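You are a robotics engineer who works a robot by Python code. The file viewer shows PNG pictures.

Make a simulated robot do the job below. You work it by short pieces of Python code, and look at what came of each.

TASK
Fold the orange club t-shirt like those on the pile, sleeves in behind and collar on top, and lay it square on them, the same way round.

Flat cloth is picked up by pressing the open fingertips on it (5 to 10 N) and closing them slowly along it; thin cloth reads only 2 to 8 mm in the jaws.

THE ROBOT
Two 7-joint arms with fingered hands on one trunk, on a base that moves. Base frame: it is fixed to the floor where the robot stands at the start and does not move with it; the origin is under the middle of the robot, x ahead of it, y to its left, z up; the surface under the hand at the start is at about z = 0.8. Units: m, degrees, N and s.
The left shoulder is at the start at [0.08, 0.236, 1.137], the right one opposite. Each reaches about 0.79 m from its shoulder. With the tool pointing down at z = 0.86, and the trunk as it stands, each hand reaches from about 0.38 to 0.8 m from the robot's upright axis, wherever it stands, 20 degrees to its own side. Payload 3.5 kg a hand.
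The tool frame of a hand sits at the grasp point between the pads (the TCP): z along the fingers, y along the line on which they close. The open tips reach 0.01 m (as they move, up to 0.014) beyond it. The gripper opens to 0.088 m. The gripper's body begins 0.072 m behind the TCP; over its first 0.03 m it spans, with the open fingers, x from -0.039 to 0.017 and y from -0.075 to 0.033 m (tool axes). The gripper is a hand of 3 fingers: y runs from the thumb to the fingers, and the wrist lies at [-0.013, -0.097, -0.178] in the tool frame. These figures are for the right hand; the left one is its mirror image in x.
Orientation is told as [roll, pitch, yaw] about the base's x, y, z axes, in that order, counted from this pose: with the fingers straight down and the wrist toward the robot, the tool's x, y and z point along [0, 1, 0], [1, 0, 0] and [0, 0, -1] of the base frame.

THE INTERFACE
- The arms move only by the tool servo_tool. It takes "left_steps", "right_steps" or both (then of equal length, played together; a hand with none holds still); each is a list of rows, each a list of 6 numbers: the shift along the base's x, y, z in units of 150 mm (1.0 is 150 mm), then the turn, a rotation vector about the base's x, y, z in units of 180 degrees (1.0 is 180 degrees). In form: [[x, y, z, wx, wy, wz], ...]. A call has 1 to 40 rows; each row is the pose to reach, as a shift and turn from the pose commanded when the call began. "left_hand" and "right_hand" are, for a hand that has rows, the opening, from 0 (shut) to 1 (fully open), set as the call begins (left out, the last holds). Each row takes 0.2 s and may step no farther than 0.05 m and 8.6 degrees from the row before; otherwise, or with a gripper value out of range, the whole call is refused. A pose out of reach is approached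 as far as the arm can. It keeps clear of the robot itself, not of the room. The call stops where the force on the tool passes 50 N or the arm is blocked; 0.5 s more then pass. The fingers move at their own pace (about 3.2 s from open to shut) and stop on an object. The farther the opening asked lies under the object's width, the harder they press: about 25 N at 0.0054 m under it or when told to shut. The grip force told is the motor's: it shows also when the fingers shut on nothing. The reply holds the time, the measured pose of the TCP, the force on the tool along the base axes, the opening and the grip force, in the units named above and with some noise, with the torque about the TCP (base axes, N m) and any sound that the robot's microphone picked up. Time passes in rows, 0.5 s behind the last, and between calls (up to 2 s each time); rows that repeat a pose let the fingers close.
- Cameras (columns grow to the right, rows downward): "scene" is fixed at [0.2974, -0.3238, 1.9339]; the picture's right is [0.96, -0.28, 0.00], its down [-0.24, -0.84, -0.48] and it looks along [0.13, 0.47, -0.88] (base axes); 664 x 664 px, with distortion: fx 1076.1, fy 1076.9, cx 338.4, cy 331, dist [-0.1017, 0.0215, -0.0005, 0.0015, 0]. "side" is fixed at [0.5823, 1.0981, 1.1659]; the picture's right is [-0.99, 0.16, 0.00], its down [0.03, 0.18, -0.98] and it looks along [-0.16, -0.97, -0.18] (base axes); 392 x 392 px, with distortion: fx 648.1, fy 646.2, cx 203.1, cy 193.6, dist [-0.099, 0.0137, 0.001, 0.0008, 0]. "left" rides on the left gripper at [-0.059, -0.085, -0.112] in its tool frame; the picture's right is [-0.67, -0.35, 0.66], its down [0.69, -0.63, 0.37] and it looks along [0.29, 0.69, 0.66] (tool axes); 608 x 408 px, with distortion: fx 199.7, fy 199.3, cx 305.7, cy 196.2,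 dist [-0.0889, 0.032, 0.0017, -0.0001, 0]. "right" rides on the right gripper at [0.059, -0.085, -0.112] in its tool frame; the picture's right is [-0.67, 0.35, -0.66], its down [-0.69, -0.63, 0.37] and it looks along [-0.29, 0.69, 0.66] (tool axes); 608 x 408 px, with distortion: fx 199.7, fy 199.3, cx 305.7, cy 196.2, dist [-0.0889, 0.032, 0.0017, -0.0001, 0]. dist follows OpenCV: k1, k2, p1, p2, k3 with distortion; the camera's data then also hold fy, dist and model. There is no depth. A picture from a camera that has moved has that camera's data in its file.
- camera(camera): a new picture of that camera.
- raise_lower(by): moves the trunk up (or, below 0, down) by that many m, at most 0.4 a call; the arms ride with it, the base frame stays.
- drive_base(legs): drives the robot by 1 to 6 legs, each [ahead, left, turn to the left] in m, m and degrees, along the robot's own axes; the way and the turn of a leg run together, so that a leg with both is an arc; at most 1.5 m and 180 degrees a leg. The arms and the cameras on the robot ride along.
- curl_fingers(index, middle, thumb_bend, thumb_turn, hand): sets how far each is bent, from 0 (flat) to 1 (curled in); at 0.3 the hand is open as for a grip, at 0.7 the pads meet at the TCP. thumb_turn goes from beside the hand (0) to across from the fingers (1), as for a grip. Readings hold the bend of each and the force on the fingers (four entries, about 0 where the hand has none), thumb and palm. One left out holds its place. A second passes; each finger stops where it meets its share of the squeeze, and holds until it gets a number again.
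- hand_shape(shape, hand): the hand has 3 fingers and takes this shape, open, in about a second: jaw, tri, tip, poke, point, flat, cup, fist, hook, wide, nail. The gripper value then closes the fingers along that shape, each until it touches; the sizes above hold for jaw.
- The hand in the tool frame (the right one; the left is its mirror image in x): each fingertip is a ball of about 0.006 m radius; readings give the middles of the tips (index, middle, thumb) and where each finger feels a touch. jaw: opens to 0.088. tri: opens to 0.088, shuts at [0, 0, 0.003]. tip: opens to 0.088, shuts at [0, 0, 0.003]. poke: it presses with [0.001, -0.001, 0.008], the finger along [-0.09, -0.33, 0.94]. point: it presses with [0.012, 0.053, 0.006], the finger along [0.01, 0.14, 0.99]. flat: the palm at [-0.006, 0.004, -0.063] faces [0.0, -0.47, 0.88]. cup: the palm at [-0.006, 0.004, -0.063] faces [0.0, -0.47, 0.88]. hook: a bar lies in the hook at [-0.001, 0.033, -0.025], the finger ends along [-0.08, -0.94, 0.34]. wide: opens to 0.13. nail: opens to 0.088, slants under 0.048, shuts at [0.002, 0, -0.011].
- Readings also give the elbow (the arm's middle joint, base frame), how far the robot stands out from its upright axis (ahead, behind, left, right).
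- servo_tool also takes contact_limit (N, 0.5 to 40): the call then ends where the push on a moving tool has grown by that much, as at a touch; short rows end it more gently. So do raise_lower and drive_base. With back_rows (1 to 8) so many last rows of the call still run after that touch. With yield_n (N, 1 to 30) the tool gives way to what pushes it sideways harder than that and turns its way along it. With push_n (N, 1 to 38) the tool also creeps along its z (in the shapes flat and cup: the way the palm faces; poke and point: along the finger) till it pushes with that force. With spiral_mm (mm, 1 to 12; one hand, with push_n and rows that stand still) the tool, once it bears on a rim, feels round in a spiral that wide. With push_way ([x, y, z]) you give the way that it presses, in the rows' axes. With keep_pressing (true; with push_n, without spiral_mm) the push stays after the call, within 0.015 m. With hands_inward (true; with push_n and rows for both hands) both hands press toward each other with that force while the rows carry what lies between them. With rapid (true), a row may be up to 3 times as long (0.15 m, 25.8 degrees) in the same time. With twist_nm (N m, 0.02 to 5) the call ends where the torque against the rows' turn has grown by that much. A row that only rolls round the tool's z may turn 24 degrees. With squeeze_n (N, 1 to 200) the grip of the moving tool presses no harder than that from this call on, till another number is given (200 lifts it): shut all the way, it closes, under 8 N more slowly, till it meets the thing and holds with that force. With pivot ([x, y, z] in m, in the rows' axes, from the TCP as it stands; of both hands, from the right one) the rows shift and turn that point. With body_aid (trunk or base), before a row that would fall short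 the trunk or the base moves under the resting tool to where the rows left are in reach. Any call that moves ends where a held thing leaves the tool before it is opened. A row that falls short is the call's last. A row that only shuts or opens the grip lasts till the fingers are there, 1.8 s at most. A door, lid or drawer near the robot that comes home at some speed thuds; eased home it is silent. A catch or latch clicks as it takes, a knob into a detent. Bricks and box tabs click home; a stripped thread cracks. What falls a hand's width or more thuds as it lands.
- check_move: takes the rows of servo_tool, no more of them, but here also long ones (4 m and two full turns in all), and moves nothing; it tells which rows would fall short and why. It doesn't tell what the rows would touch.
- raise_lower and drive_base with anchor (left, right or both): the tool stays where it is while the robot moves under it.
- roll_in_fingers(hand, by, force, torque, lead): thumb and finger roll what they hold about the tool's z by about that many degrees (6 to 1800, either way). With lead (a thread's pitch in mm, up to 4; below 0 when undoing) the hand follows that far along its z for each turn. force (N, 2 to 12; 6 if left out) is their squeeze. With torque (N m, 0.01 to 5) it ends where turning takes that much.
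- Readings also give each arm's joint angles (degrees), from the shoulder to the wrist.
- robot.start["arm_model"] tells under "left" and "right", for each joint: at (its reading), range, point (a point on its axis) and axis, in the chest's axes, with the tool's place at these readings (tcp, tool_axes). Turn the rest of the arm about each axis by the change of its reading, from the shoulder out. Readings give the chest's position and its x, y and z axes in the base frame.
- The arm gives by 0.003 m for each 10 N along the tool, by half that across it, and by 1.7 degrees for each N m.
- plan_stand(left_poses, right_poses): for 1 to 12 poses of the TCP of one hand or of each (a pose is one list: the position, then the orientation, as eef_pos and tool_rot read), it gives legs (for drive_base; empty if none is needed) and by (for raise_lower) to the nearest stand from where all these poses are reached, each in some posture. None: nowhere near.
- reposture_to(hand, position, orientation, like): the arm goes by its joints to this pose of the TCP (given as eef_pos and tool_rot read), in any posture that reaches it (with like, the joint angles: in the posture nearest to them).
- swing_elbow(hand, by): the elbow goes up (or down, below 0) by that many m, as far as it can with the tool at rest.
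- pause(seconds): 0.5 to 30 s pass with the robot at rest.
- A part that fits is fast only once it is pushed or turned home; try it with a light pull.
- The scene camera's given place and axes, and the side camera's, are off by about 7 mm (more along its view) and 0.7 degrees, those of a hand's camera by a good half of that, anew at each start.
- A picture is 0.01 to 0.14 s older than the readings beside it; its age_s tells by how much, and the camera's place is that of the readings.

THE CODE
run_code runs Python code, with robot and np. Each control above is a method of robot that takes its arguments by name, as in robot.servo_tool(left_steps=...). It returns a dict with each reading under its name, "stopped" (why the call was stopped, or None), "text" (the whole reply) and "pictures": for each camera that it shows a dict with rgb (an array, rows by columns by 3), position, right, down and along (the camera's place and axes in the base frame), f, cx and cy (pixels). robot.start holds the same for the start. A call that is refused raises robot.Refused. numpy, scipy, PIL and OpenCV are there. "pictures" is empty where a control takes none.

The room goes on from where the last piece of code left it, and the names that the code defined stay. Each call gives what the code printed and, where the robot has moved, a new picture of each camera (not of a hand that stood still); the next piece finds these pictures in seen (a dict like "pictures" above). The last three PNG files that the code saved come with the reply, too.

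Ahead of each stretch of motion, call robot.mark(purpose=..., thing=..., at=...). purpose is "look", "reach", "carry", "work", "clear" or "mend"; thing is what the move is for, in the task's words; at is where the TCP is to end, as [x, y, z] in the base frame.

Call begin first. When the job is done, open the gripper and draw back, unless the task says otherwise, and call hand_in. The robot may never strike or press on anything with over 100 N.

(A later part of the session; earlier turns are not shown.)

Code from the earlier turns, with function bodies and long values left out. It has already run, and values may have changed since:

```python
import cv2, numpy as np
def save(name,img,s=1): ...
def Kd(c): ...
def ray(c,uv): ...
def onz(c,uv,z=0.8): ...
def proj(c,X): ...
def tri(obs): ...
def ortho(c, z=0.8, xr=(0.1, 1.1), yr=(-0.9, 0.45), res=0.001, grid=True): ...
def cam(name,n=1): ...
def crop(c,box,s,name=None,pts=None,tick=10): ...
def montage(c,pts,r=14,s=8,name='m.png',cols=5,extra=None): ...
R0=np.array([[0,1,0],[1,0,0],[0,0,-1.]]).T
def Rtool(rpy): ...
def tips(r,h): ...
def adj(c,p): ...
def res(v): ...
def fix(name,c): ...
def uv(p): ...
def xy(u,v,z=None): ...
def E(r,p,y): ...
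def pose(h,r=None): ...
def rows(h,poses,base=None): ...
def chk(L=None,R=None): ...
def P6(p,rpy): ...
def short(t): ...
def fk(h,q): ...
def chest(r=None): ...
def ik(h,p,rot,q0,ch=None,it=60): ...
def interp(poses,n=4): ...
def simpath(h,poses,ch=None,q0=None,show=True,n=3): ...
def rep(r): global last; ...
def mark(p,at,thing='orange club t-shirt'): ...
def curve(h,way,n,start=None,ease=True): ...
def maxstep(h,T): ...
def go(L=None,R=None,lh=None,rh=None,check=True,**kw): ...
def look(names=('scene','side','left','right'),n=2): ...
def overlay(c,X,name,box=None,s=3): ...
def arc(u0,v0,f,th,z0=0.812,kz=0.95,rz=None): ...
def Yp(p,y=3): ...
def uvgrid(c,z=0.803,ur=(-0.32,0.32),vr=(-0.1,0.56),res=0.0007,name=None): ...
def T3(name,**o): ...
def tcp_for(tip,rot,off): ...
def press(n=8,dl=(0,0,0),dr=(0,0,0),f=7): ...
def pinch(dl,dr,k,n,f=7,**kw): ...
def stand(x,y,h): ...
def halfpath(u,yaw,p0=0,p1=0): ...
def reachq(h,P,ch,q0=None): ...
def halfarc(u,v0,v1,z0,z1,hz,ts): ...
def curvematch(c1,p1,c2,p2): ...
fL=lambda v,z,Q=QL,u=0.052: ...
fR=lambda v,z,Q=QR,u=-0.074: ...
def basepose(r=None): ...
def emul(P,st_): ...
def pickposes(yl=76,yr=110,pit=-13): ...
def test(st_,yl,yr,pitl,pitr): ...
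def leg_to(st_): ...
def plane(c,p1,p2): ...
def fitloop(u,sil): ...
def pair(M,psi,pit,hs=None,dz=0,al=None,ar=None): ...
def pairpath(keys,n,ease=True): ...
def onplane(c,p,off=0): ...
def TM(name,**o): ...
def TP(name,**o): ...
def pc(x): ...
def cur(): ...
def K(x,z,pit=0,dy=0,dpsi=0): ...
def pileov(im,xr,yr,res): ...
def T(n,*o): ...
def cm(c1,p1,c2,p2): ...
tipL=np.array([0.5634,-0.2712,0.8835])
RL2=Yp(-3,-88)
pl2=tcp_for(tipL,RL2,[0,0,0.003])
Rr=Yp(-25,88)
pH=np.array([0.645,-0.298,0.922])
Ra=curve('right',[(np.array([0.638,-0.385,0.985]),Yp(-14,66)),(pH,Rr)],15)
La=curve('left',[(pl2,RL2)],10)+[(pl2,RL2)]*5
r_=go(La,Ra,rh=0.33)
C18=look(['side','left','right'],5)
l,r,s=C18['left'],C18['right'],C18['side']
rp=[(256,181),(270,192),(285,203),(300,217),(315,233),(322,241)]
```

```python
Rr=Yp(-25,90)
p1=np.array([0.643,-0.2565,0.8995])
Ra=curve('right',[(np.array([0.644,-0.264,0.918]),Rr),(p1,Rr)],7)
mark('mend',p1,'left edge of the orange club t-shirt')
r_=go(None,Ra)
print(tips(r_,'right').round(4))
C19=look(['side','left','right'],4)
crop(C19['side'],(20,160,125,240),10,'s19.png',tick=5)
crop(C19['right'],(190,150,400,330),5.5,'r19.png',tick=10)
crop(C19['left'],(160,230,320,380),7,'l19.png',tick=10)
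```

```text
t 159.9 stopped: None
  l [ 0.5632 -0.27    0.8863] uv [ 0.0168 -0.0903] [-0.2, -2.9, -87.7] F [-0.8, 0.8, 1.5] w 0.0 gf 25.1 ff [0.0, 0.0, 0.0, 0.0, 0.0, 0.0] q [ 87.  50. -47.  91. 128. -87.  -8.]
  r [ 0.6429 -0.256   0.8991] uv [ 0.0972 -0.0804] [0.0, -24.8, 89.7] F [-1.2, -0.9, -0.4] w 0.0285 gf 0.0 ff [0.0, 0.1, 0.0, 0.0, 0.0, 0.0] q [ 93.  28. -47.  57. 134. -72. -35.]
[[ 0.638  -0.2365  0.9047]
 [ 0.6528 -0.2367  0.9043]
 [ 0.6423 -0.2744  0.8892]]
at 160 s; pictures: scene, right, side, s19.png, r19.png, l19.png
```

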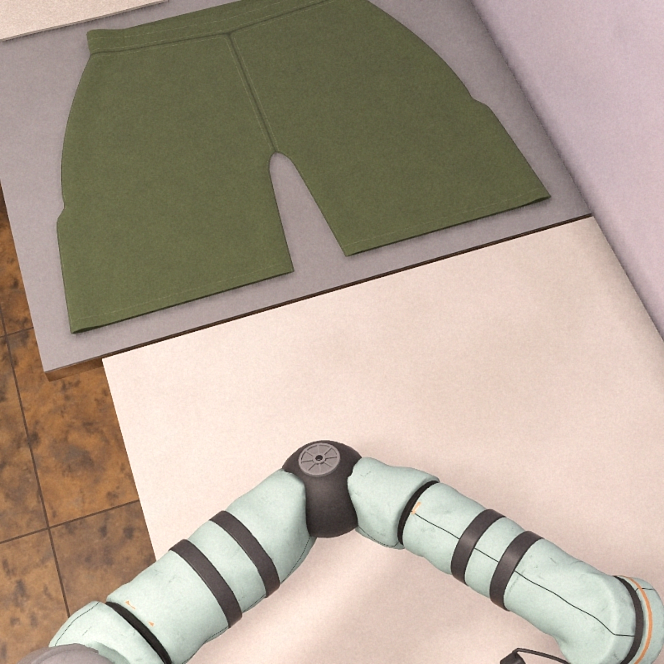

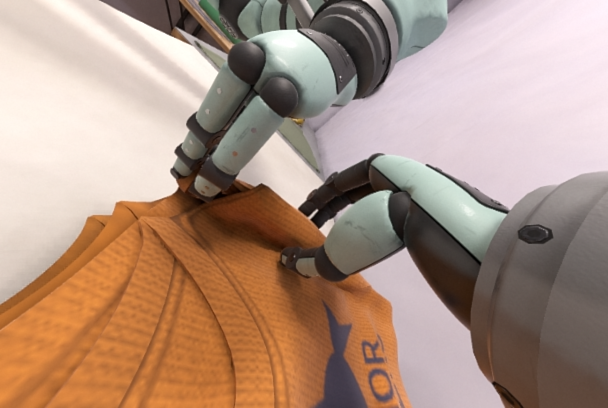

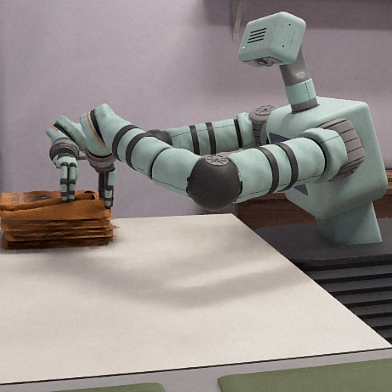

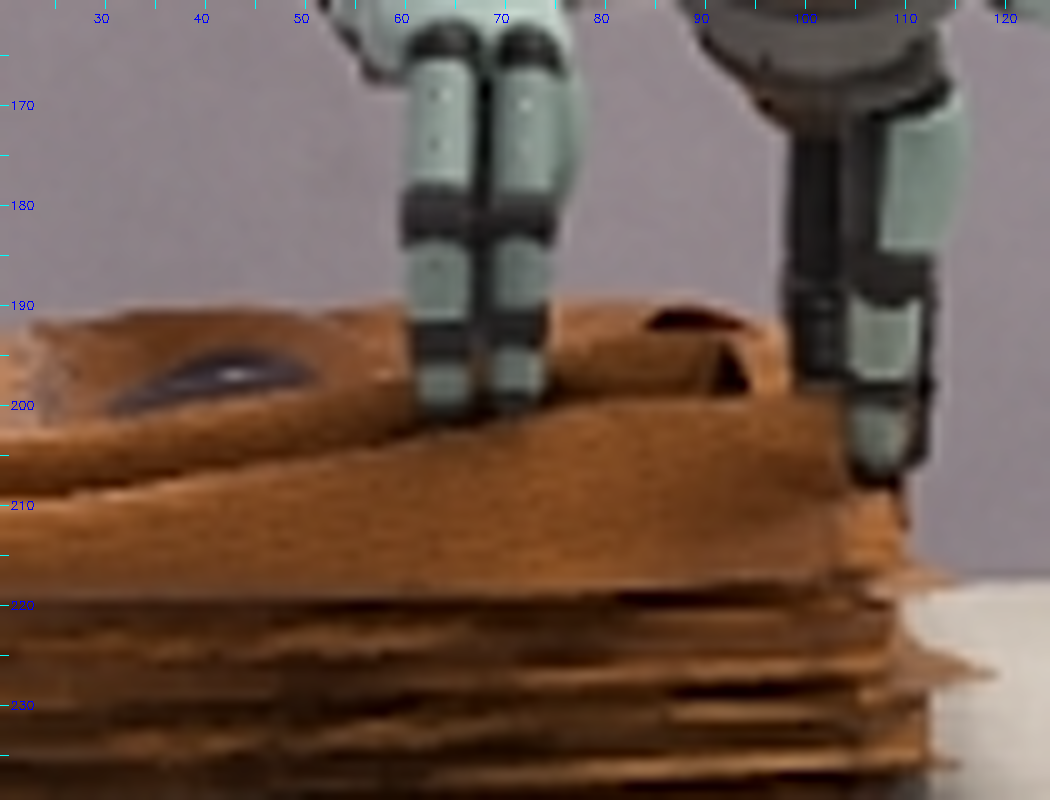

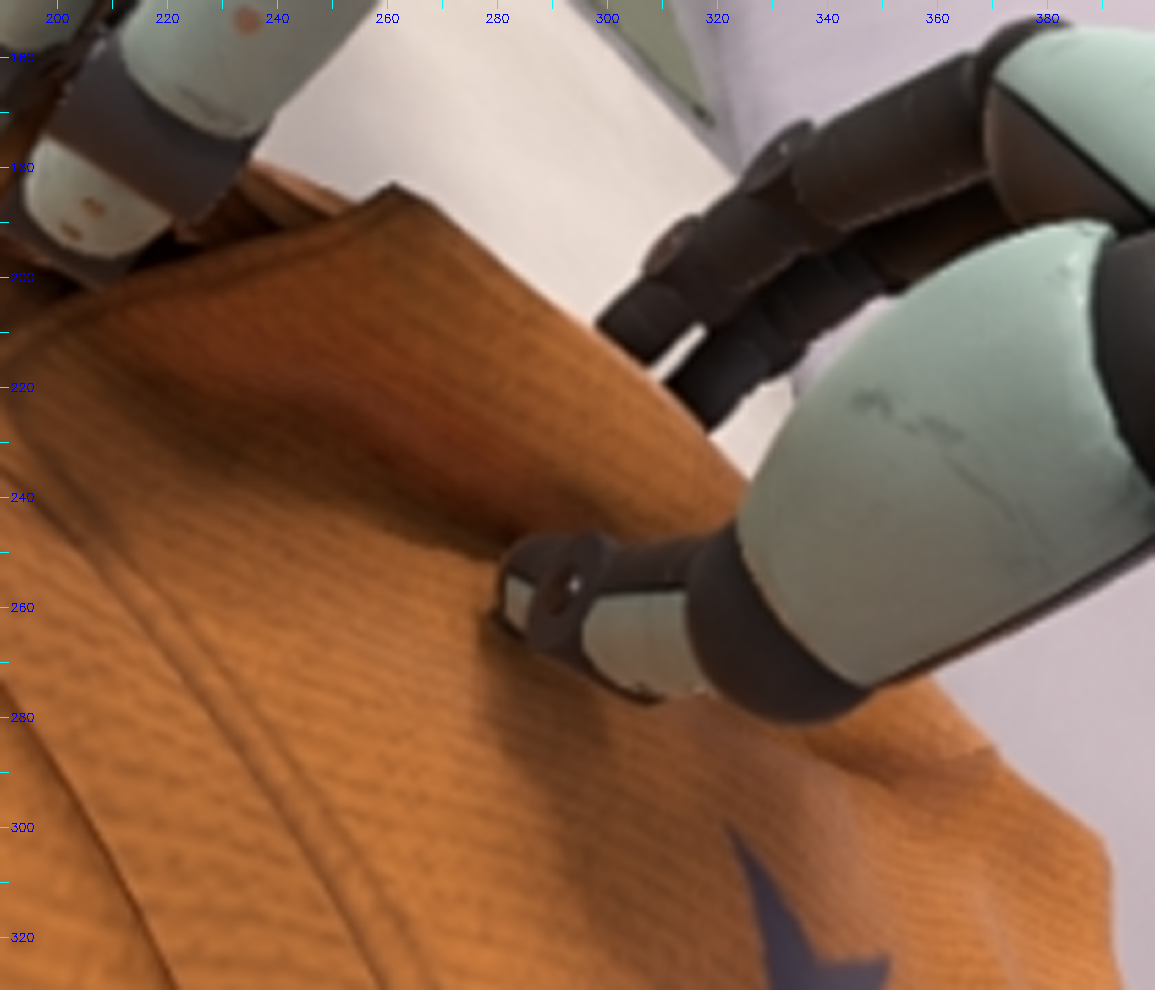

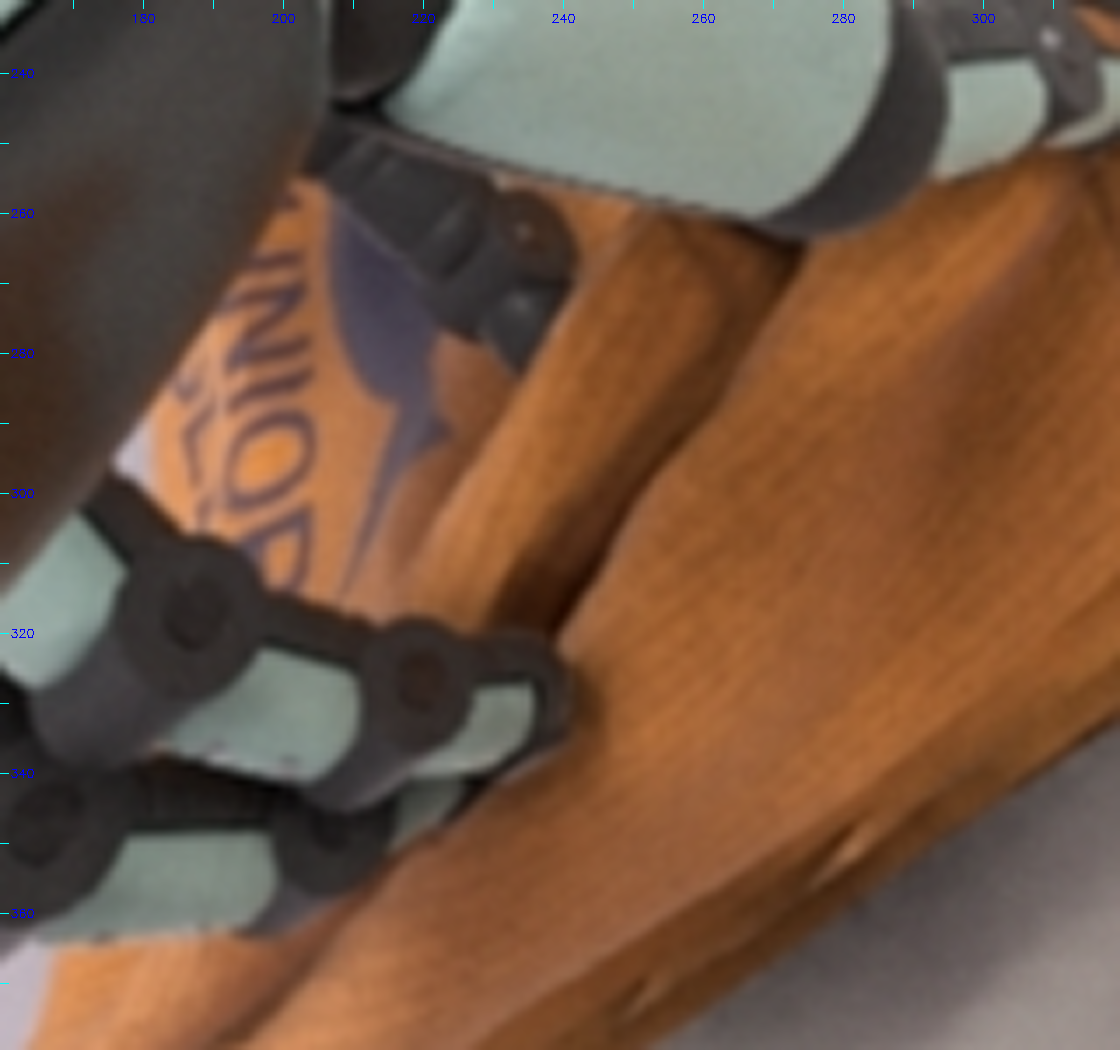

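```python
yr_=(Rr.as_matrix()@R0)[:,1]
p2=p1+yr_*0.006
Rq=[(p1+(p2-p1)*min(1,(i+1)/5),Rr) for i in range(8)]
mark('mend',p2,'left edge of the orange club t-shirt')
r_=go(None,Rq,rh=0.0,check=False)
p3=np.array([0.643,-0.246,0.934])
mark('mend',p3,'left edge of the orange club t-shirt')
r_=go(None,curve('right',[(np.array([0.643,-0.252,0.920]),Rr),(p3,Rr)],6))
print(tips(r_,'right').round(4))
C20=look(['side','left','right'],4)
crop(C20['side'],(0,155,125,245),9,'s20.png',tick=5)
crop(C20['right'],(130,150,400,380),4.3,'r20.png',tick=10)
crop(C20['left'],(130,210,380,408),4.5,'l20.png',tick=10)
```

```text
t 162.1 stopped: None
  l [ 0.5633 -0.2699  0.8862] uv [ 0.017  -0.0902] [-0.2, -2.9, -87.7] F [-0.7, 0.9, 1.6] w 0.0 gf 24.7 ff [0.0, 0.0, 0.0, 0.0, 0.0, 0.1] q [ 87.  50. -47.  91. 128. -87.  -8.]
  r [ 0.6426 -0.2511  0.9023] uv [ 0.0971 -0.0755] [-0.1, -25.3, 90.2] F [-0.9, -2.0, -0.9] w 0.0 gf 24.8 ff [0.0, 0.0, 0.1, 0.1, 0.0, 0.0] q [ 94.  27. -46.  56. 134. -72. -35.]
t 163.9 stopped: None
  l [ 0.5633 -0.2699  0.8861] uv [ 0.017  -0.0902] [-0.2, -2.9, -87.7] F [-0.8, 0.9, 1.5] w 0.0 gf 25.3 ff [0.1, 0.1, 0.0, 0.0, 0.0, 0.0] q [ 87.  50. -47.  91. 128. -87.  -8.]
  r [ 0.6437 -0.2461  0.9341] uv [ 0.0985 -0.0706] [0.2, -24.8, 90.1] F [-1.7, -1.2, -2.1] w 0.0 gf 24.8 ff [0.0, 0.0, 0.0, 0.1, 0.0, 0.0] q [ 98.  27. -46.  54. 135. -75. -32.]
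[[ 0.6381 -0.2446  0.9322]
 [ 0.6537 -0.2415  0.931 ]
 [ 0.6443 -0.255   0.9267]]
at 165 s; pictures: scene, right, side, s20.png, r20.png, l20.png
```

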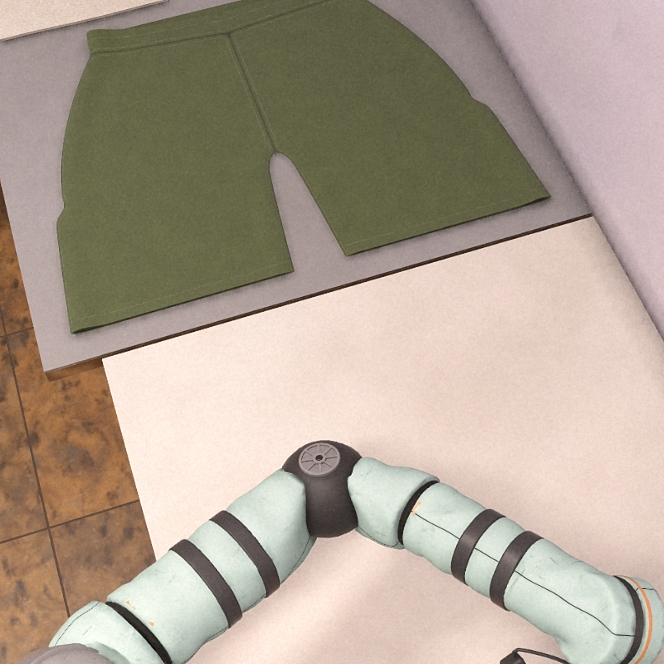

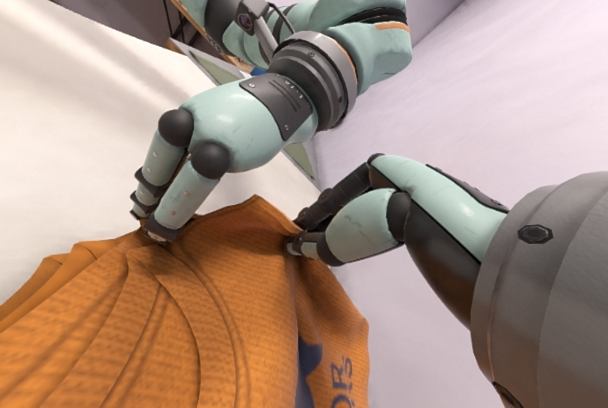

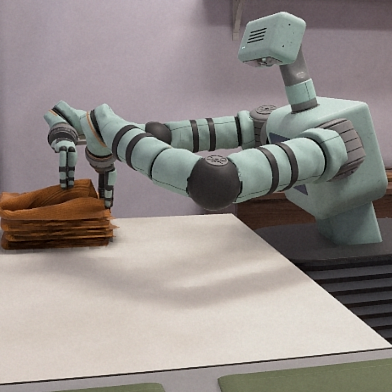

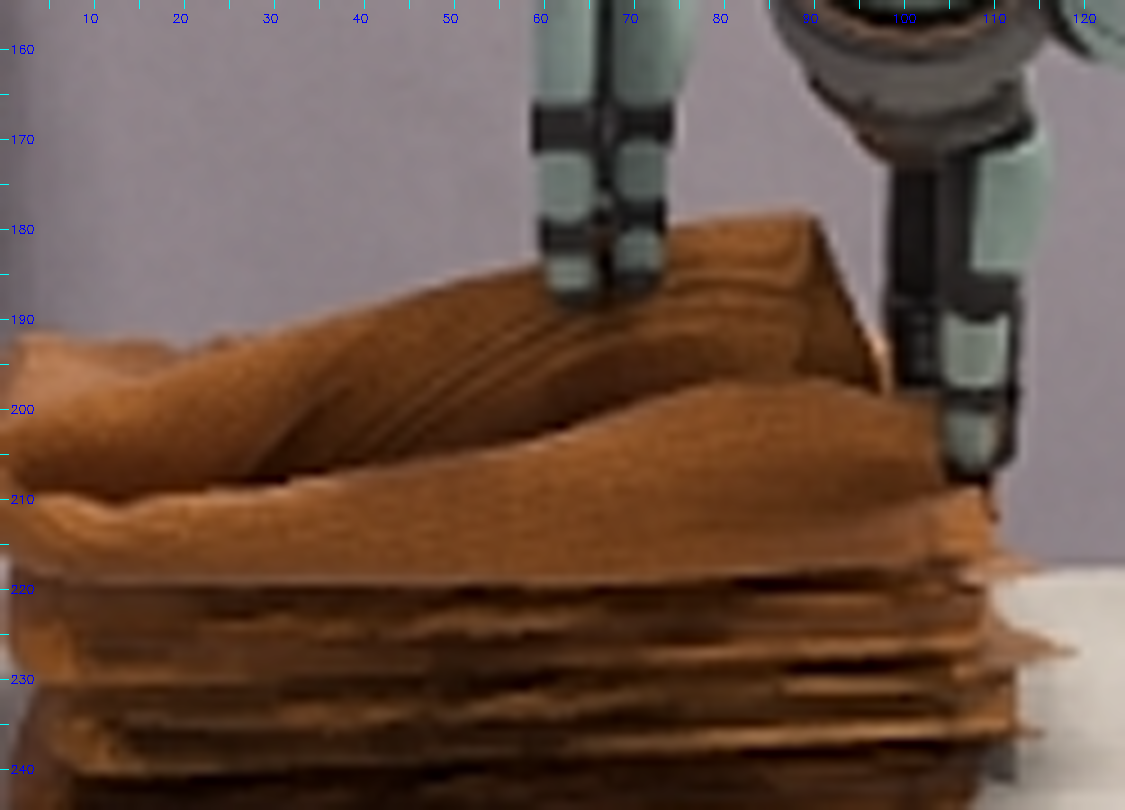

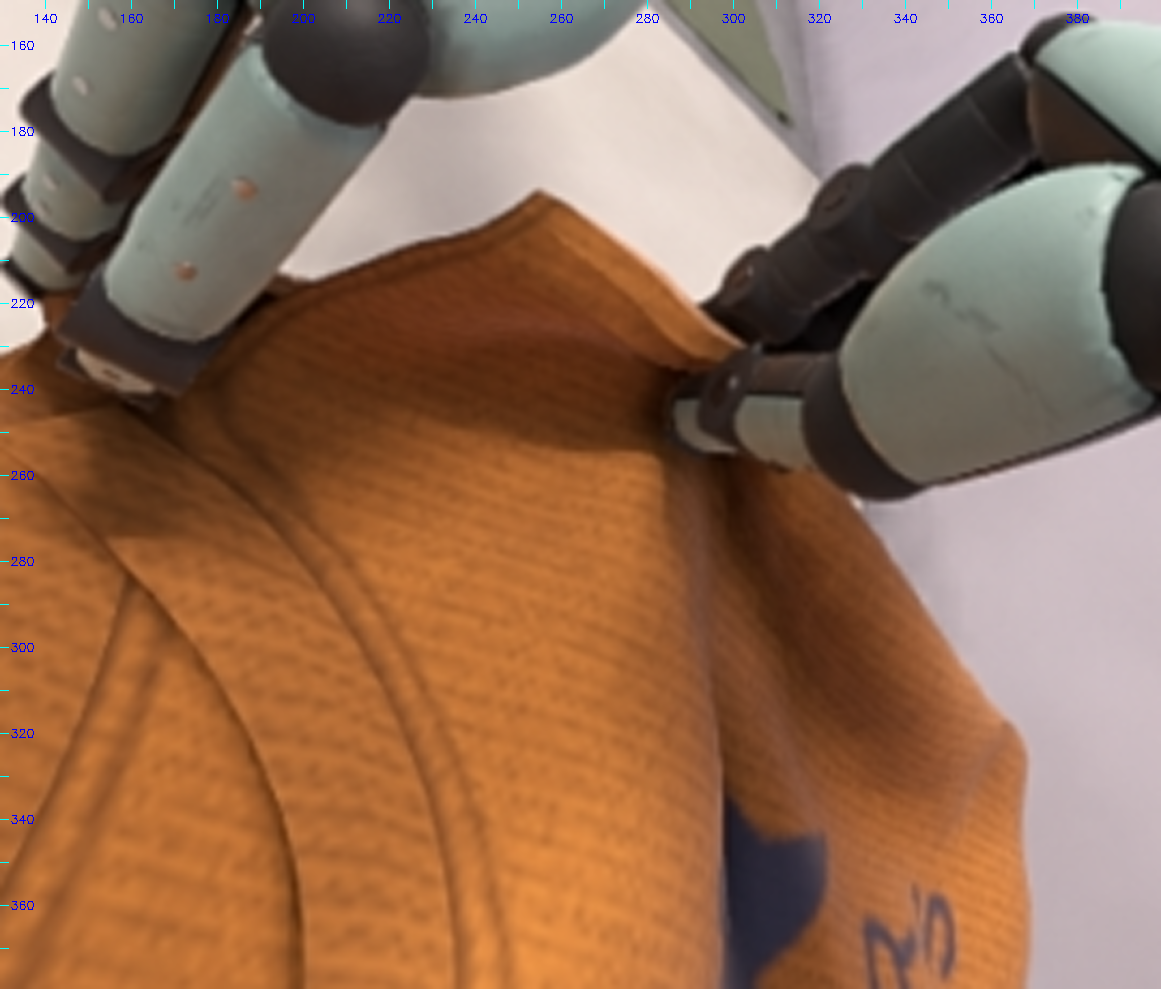

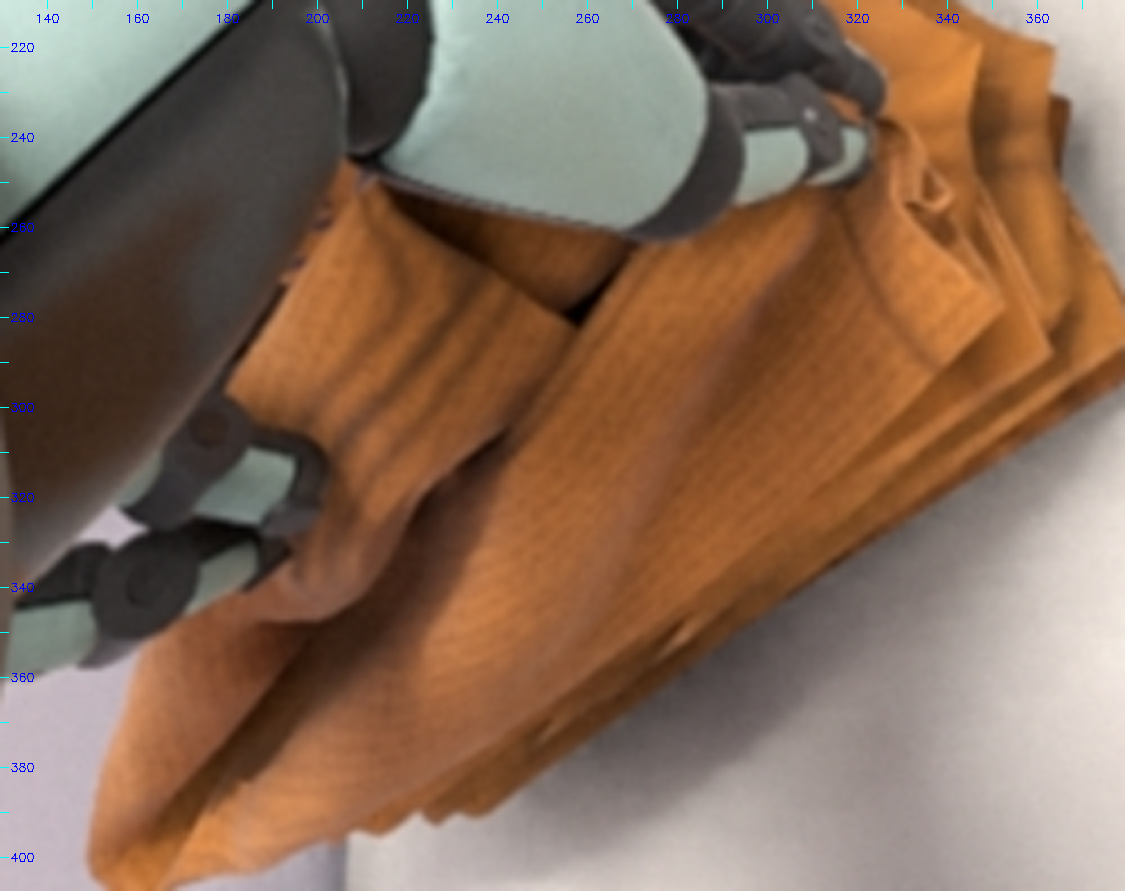

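```python
p4=np.array([0.643,-0.228,0.897]);R4=Yp(-16,89)
Ra=curve('right',[(np.array([0.643,-0.230,0.922]),Yp(-21,90)),(p4,R4)],8)
mark('mend',p4,'left edge of the orange club t-shirt')
r_=go(None,Ra)
print(tips(r_,'right').round(4))
C21=look(['side','left','right'],4)
crop(C21['side'],(0,155,125,245),9,'s21.png',tick=5)
crop(C21['right'],(100,130,400,380),3.9,'r21.png',tick=10)
crop(C21['left'],(130,210,380,408),4.5,'l21.png',tick=10)
```

```text
t 167.2 stopped: None
  l [ 0.5634 -0.2697  0.8861] uv [ 0.0171 -0.09  ] [-0.2, -2.9, -87.7] F [-0.7, 0.9, 0.1] w 0.0 gf 24.8 ff [0.0, 0.0, 0.0, 0.0, 0.0, 0.0] q [ 87.  51. -48.  91. 129. -87.  -8.]
  r [ 0.6427 -0.2274  0.8967] uv [ 0.0984 -0.0519] [0.0, -15.9, 88.9] F [-1.3, 0.6, 0.9] w 0.0 gf 25.3 ff [0.1, 0.0, 0.0, 0.0, 0.0, 0.0] q [101.  23. -54.  50. 131. -74. -29.]
[[ 0.6371 -0.2261  0.8946]
 [ 0.6526 -0.2241  0.8923]
 [ 0.6431 -0.2374  0.8907]]
at 167 s; pictures: scene, right, side, s21.png, r21.png, l21.png
```

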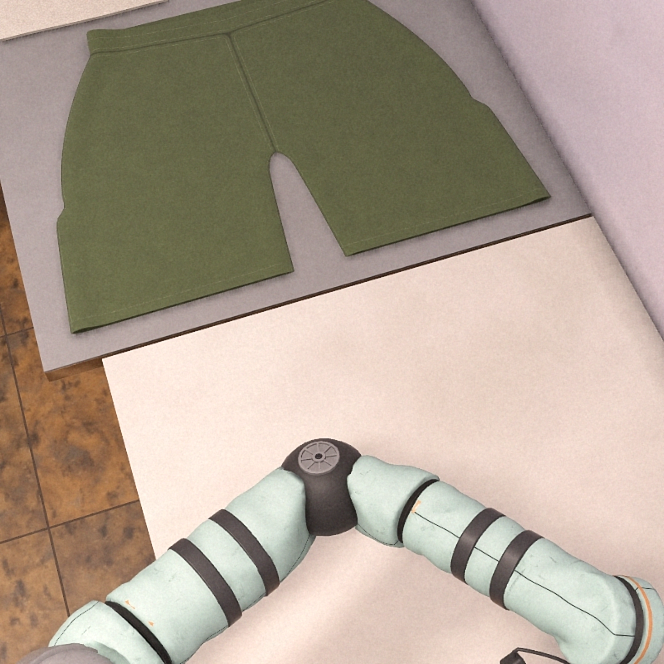

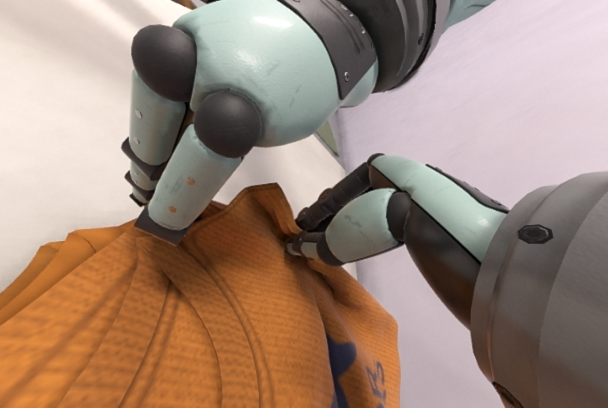

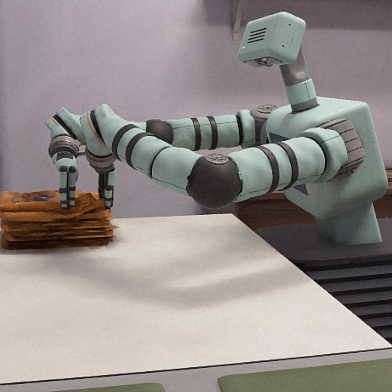

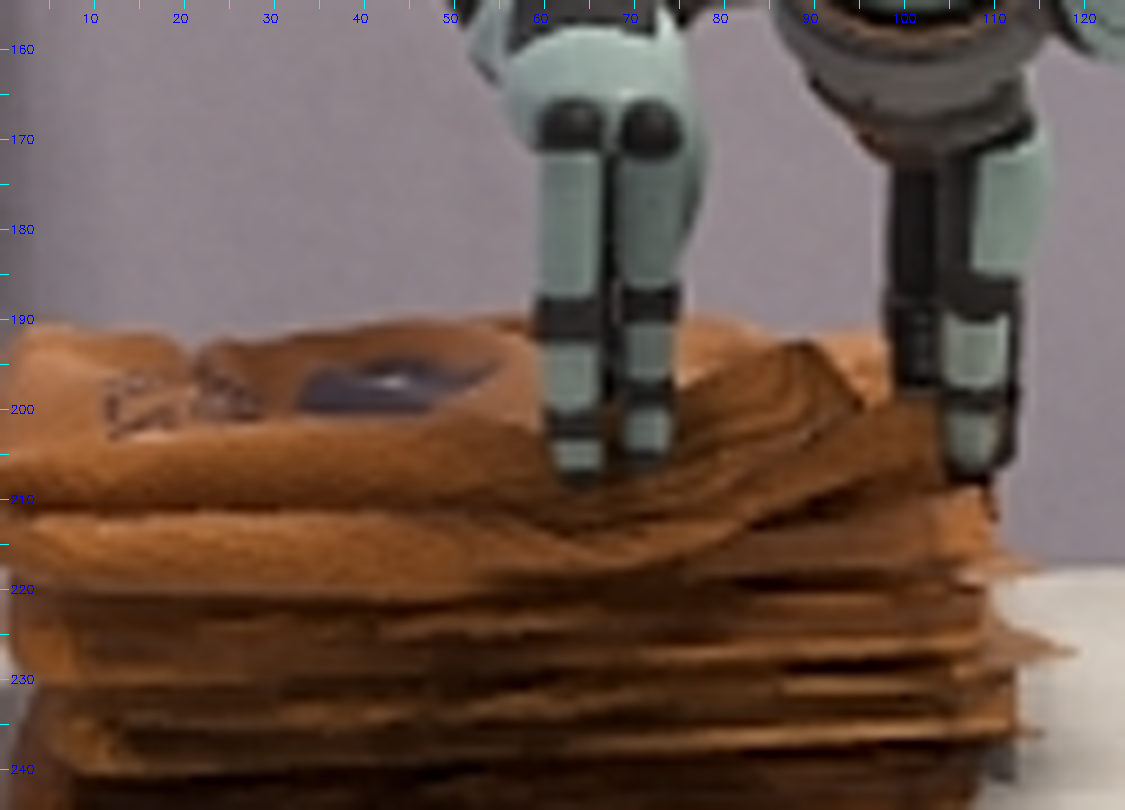

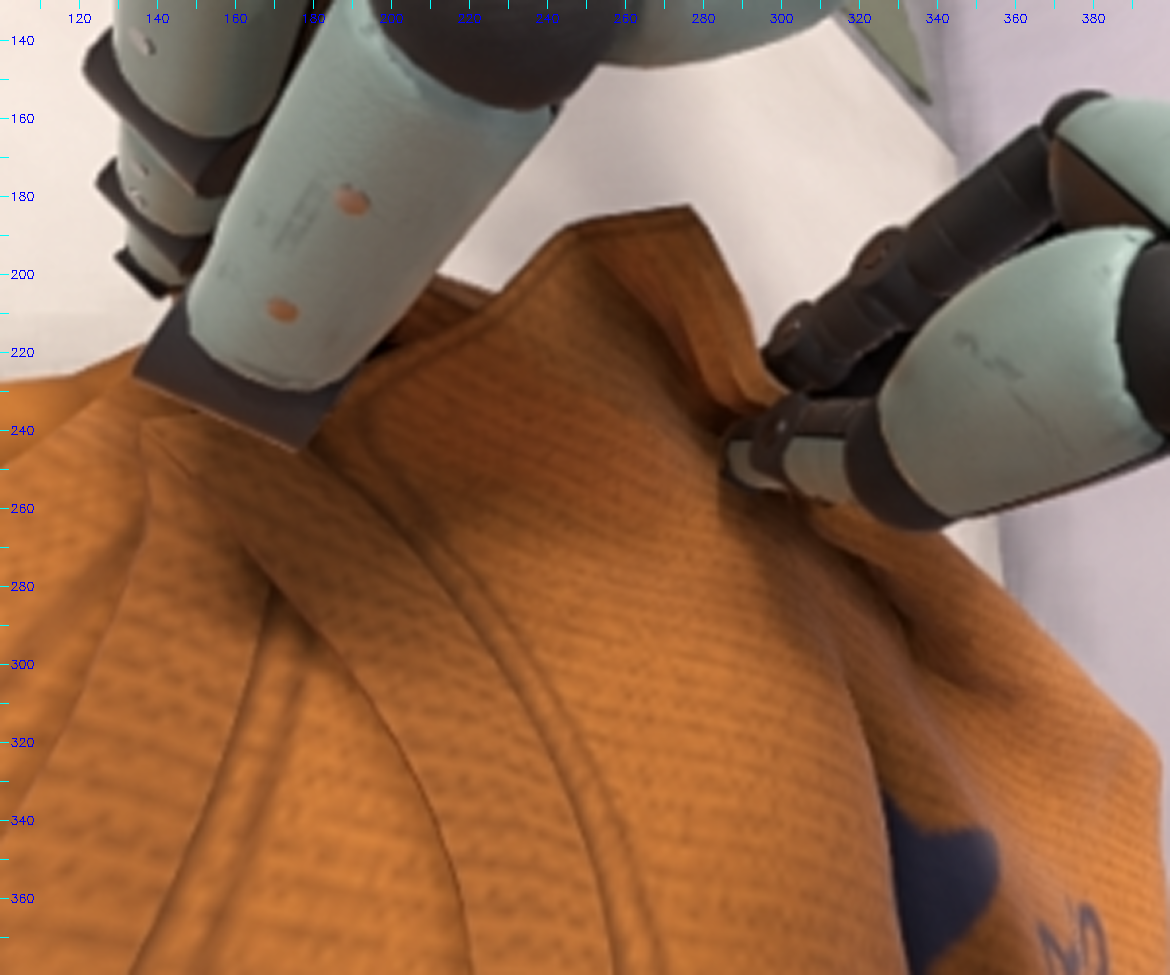

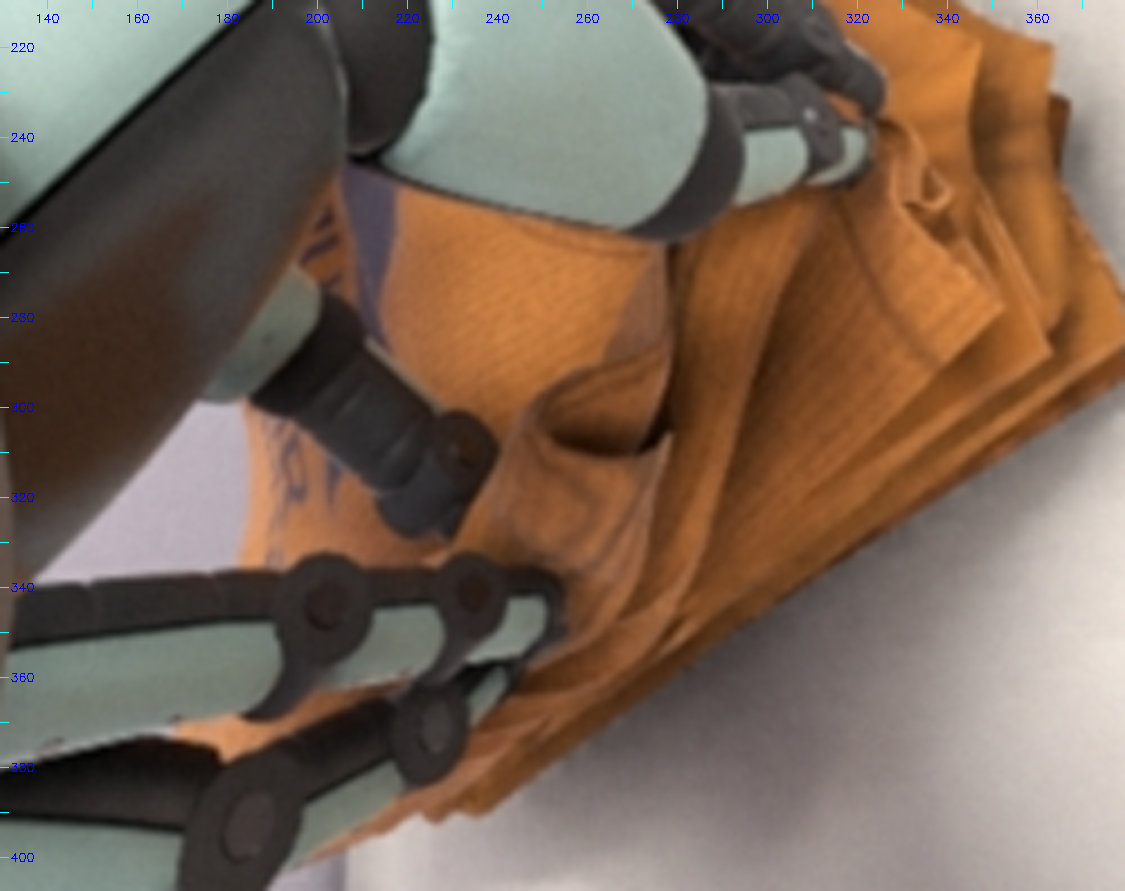

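```python
def thumb_off(w): return np.array([0,-(0.006+w/2),0.002])
seq=[]
way=[(-0.2655,0.8845,-7,0.004),(-0.266,0.8845,-12,0.009),(-0.267,0.8845,-17,0.014),(-0.269,0.884,-22,0.019),(-0.273,0.883,-26,0.022),(-0.278,0.8815,-28,0.022),(-0.283,0.880,-28,0.022),(-0.285,0.8795,-28,0.022)]
for y,z,pi,w in way:
    Rk=Yp(pi,-88); seq.append((tcp_for([0.564,y,z],Rk,thumb_off(w)),Rk))
print(np.array([p for p,_ in seq]).round(4))
mark('mend',seq[-1][0],'hem corner of the orange club t-shirt')
r_=go(seq,None,lh=0.25)
print(tips(r_,'left').round(4),r_['left_elbow'])
C22=look(['side','left','right'],4)
crop(C22['side'],(0,155,125,245),9,'s22.png',tick=5)
crop(C22['right'],(60,100,400,380),3.4,'r22.png',tick=10)
crop(C22['left'],(170,170,420,408),4.5,'l22.png',tick=10)
```

```text
[[ 0.5643 -0.2732  0.8875]
 [ 0.5643 -0.2758  0.8886]
 [ 0.5644 -0.2788  0.8902]
 [ 0.5645 -0.2826  0.8917]
 [ 0.5645 -0.2874  0.8922]
 [ 0.5645 -0.2921  0.8912]
 [ 0.5645 -0.2971  0.8897]
 [ 0.5645 -0.2991  0.8892]]
t 169.2 stopped: None
  l [ 0.5647 -0.2993  0.8889] uv [ 0.0168 -0.1196] [0.5, -28.2, -88.3] F [1.5, 0.5, 1.5] w 0.0231 gf 0.1 ff [0.0, 0.1, 0.1, 0.0, 0.0, 0.0] q [ 72.  46. -34.  92. 130. -71. -26.]
  r [ 0.6427 -0.2272  0.8968] uv [ 0.0985 -0.0517] [-0.1, -15.9, 88.9] F [-1.2, 0.4, 0.2] w 0.0 gf 24.6 ff [0.0, 0.1, 0.0, 0.1, 0.1, 0.0] q [101.  23. -54.  50. 131. -74. -29.]
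[[ 0.5598 -0.3157  0.8945]
 [ 0.5741 -0.315   0.8938]
 [ 0.5647 -0.2834  0.8783]] [0.36, 0.049, 0.912]
at 169 s; pictures: scene, left, side, s22.png, r22.png, l22.png
```

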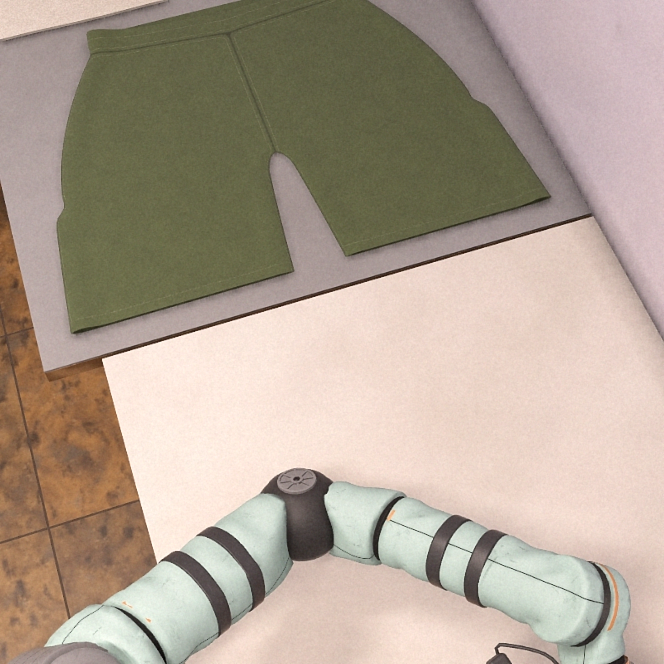

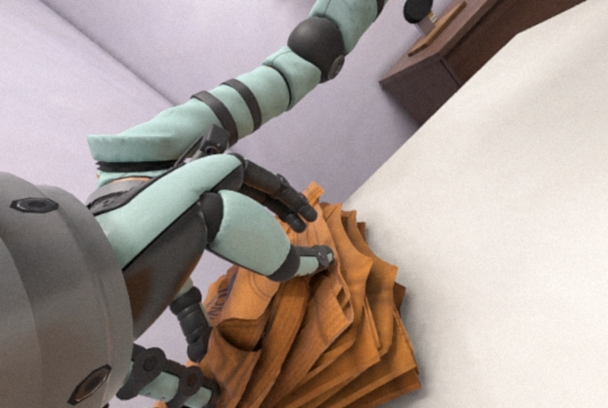

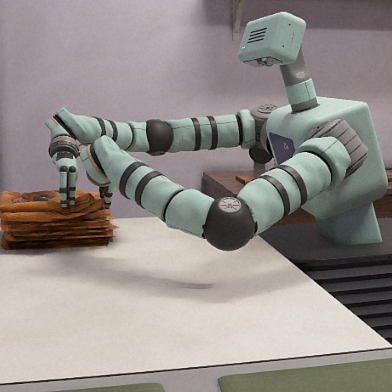

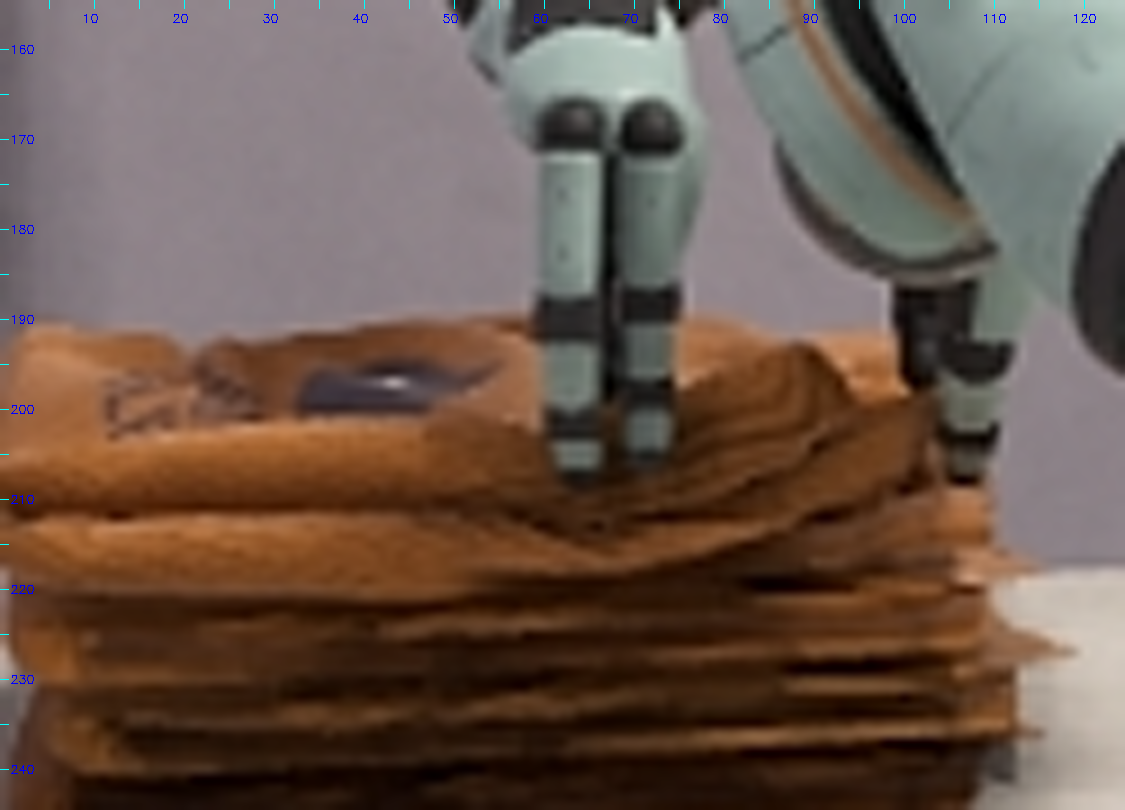

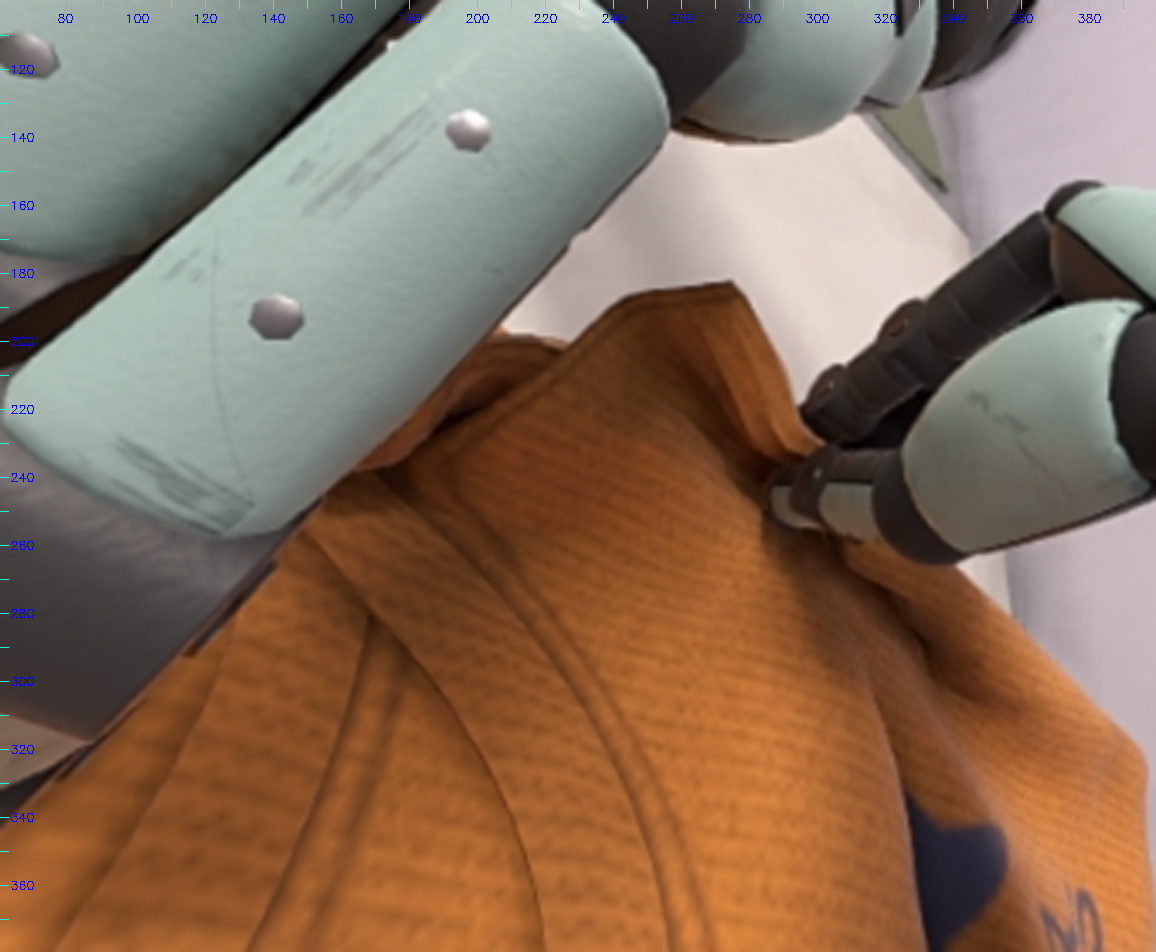

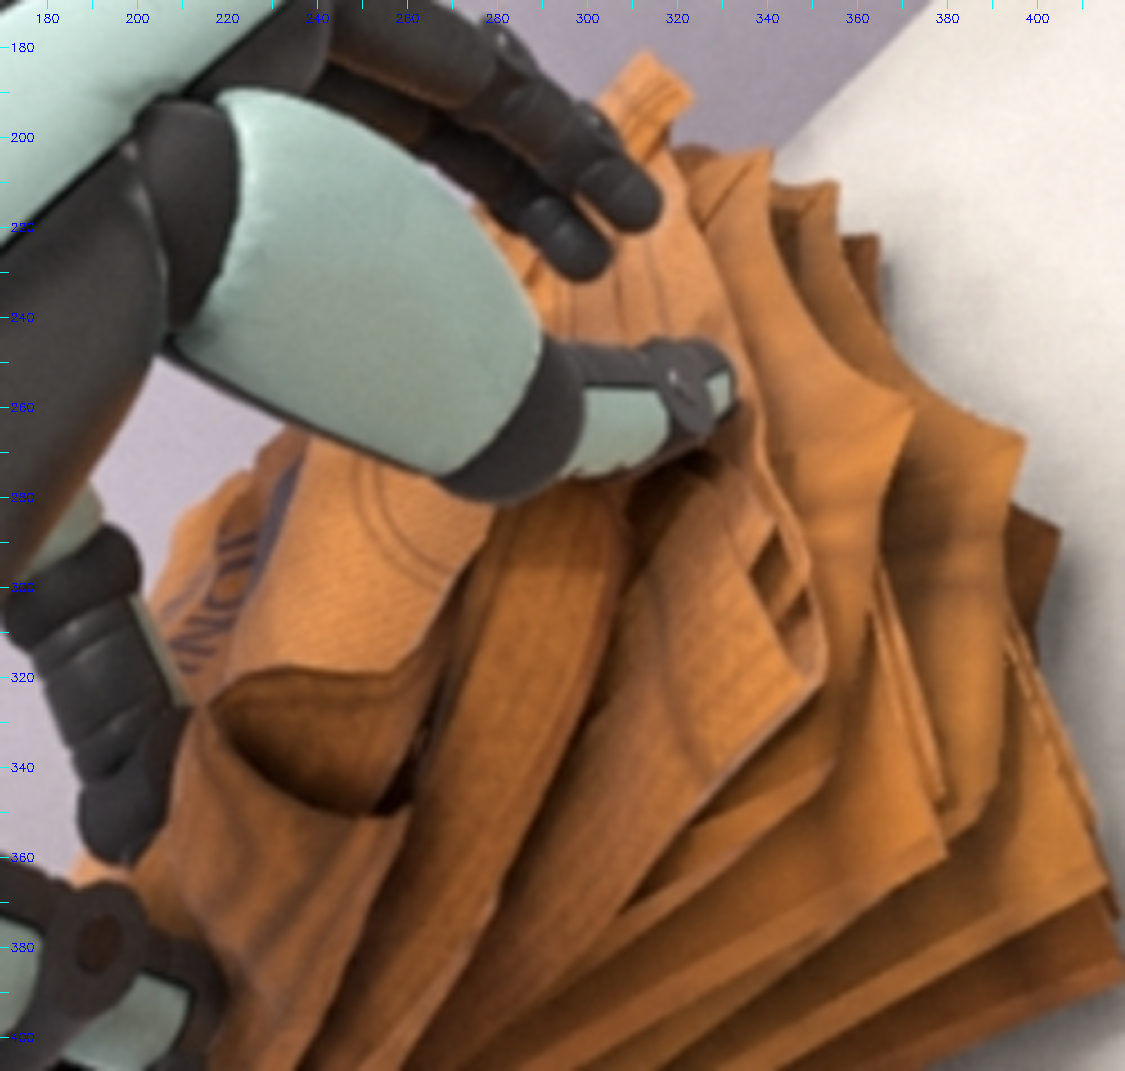

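```python
W=[(np.array([0.558,-0.297,0.908]),Yp(-26,-87)),(np.array([0.535,-0.25,0.955]),Yp(-14,-68)),(np.array([0.53,-0.135,0.975]),Yp(-5,-30))]
Lw=curve('left',W,16)
mark('clear',W[-1][0],'orange club t-shirt')
r_=go(Lw,None,lh=0.45)
print(r_['left_elbow'])
C23=look(['side','left','right'],4)
crop(C23['side'],(0,155,125,245),9,'s23.png',tick=5)
crop(C23['right'],(60,120,420,380),3.2,'r23.png',tick=10)
crop(C23['left'],(240,40,480,260),5,'l23.png',tick=10)
```

```text
t 173.5 stopped: None
  l [ 0.5302 -0.1361  0.9746] uv [-0.0092  0.0451] [-0.3, -4.9, -30.2] F [1.6, 0.1, 0.0] w 0.0396 gf 0.0 ff [0.0, 0.0, 0.0, 0.0, 0.1, 0.0] q [ 90.  85. -46. 121. 109. -79.  54.]
  r [ 0.6427 -0.2271  0.8967] uv [ 0.0985 -0.0516] [0.0, -15.9, 88.9] F [-1.1, 0.4, 0.1] w 0.0 gf 25.2 ff [0.0, 0.0, 0.0, 0.0, 0.1, 0.1] q [101.  23. -53.  50. 132. -74. -29.]
[0.271, 0.155, 1.073]
at 174 s; pictures: scene, left, side, s23.png, r23.png, l23.png
```

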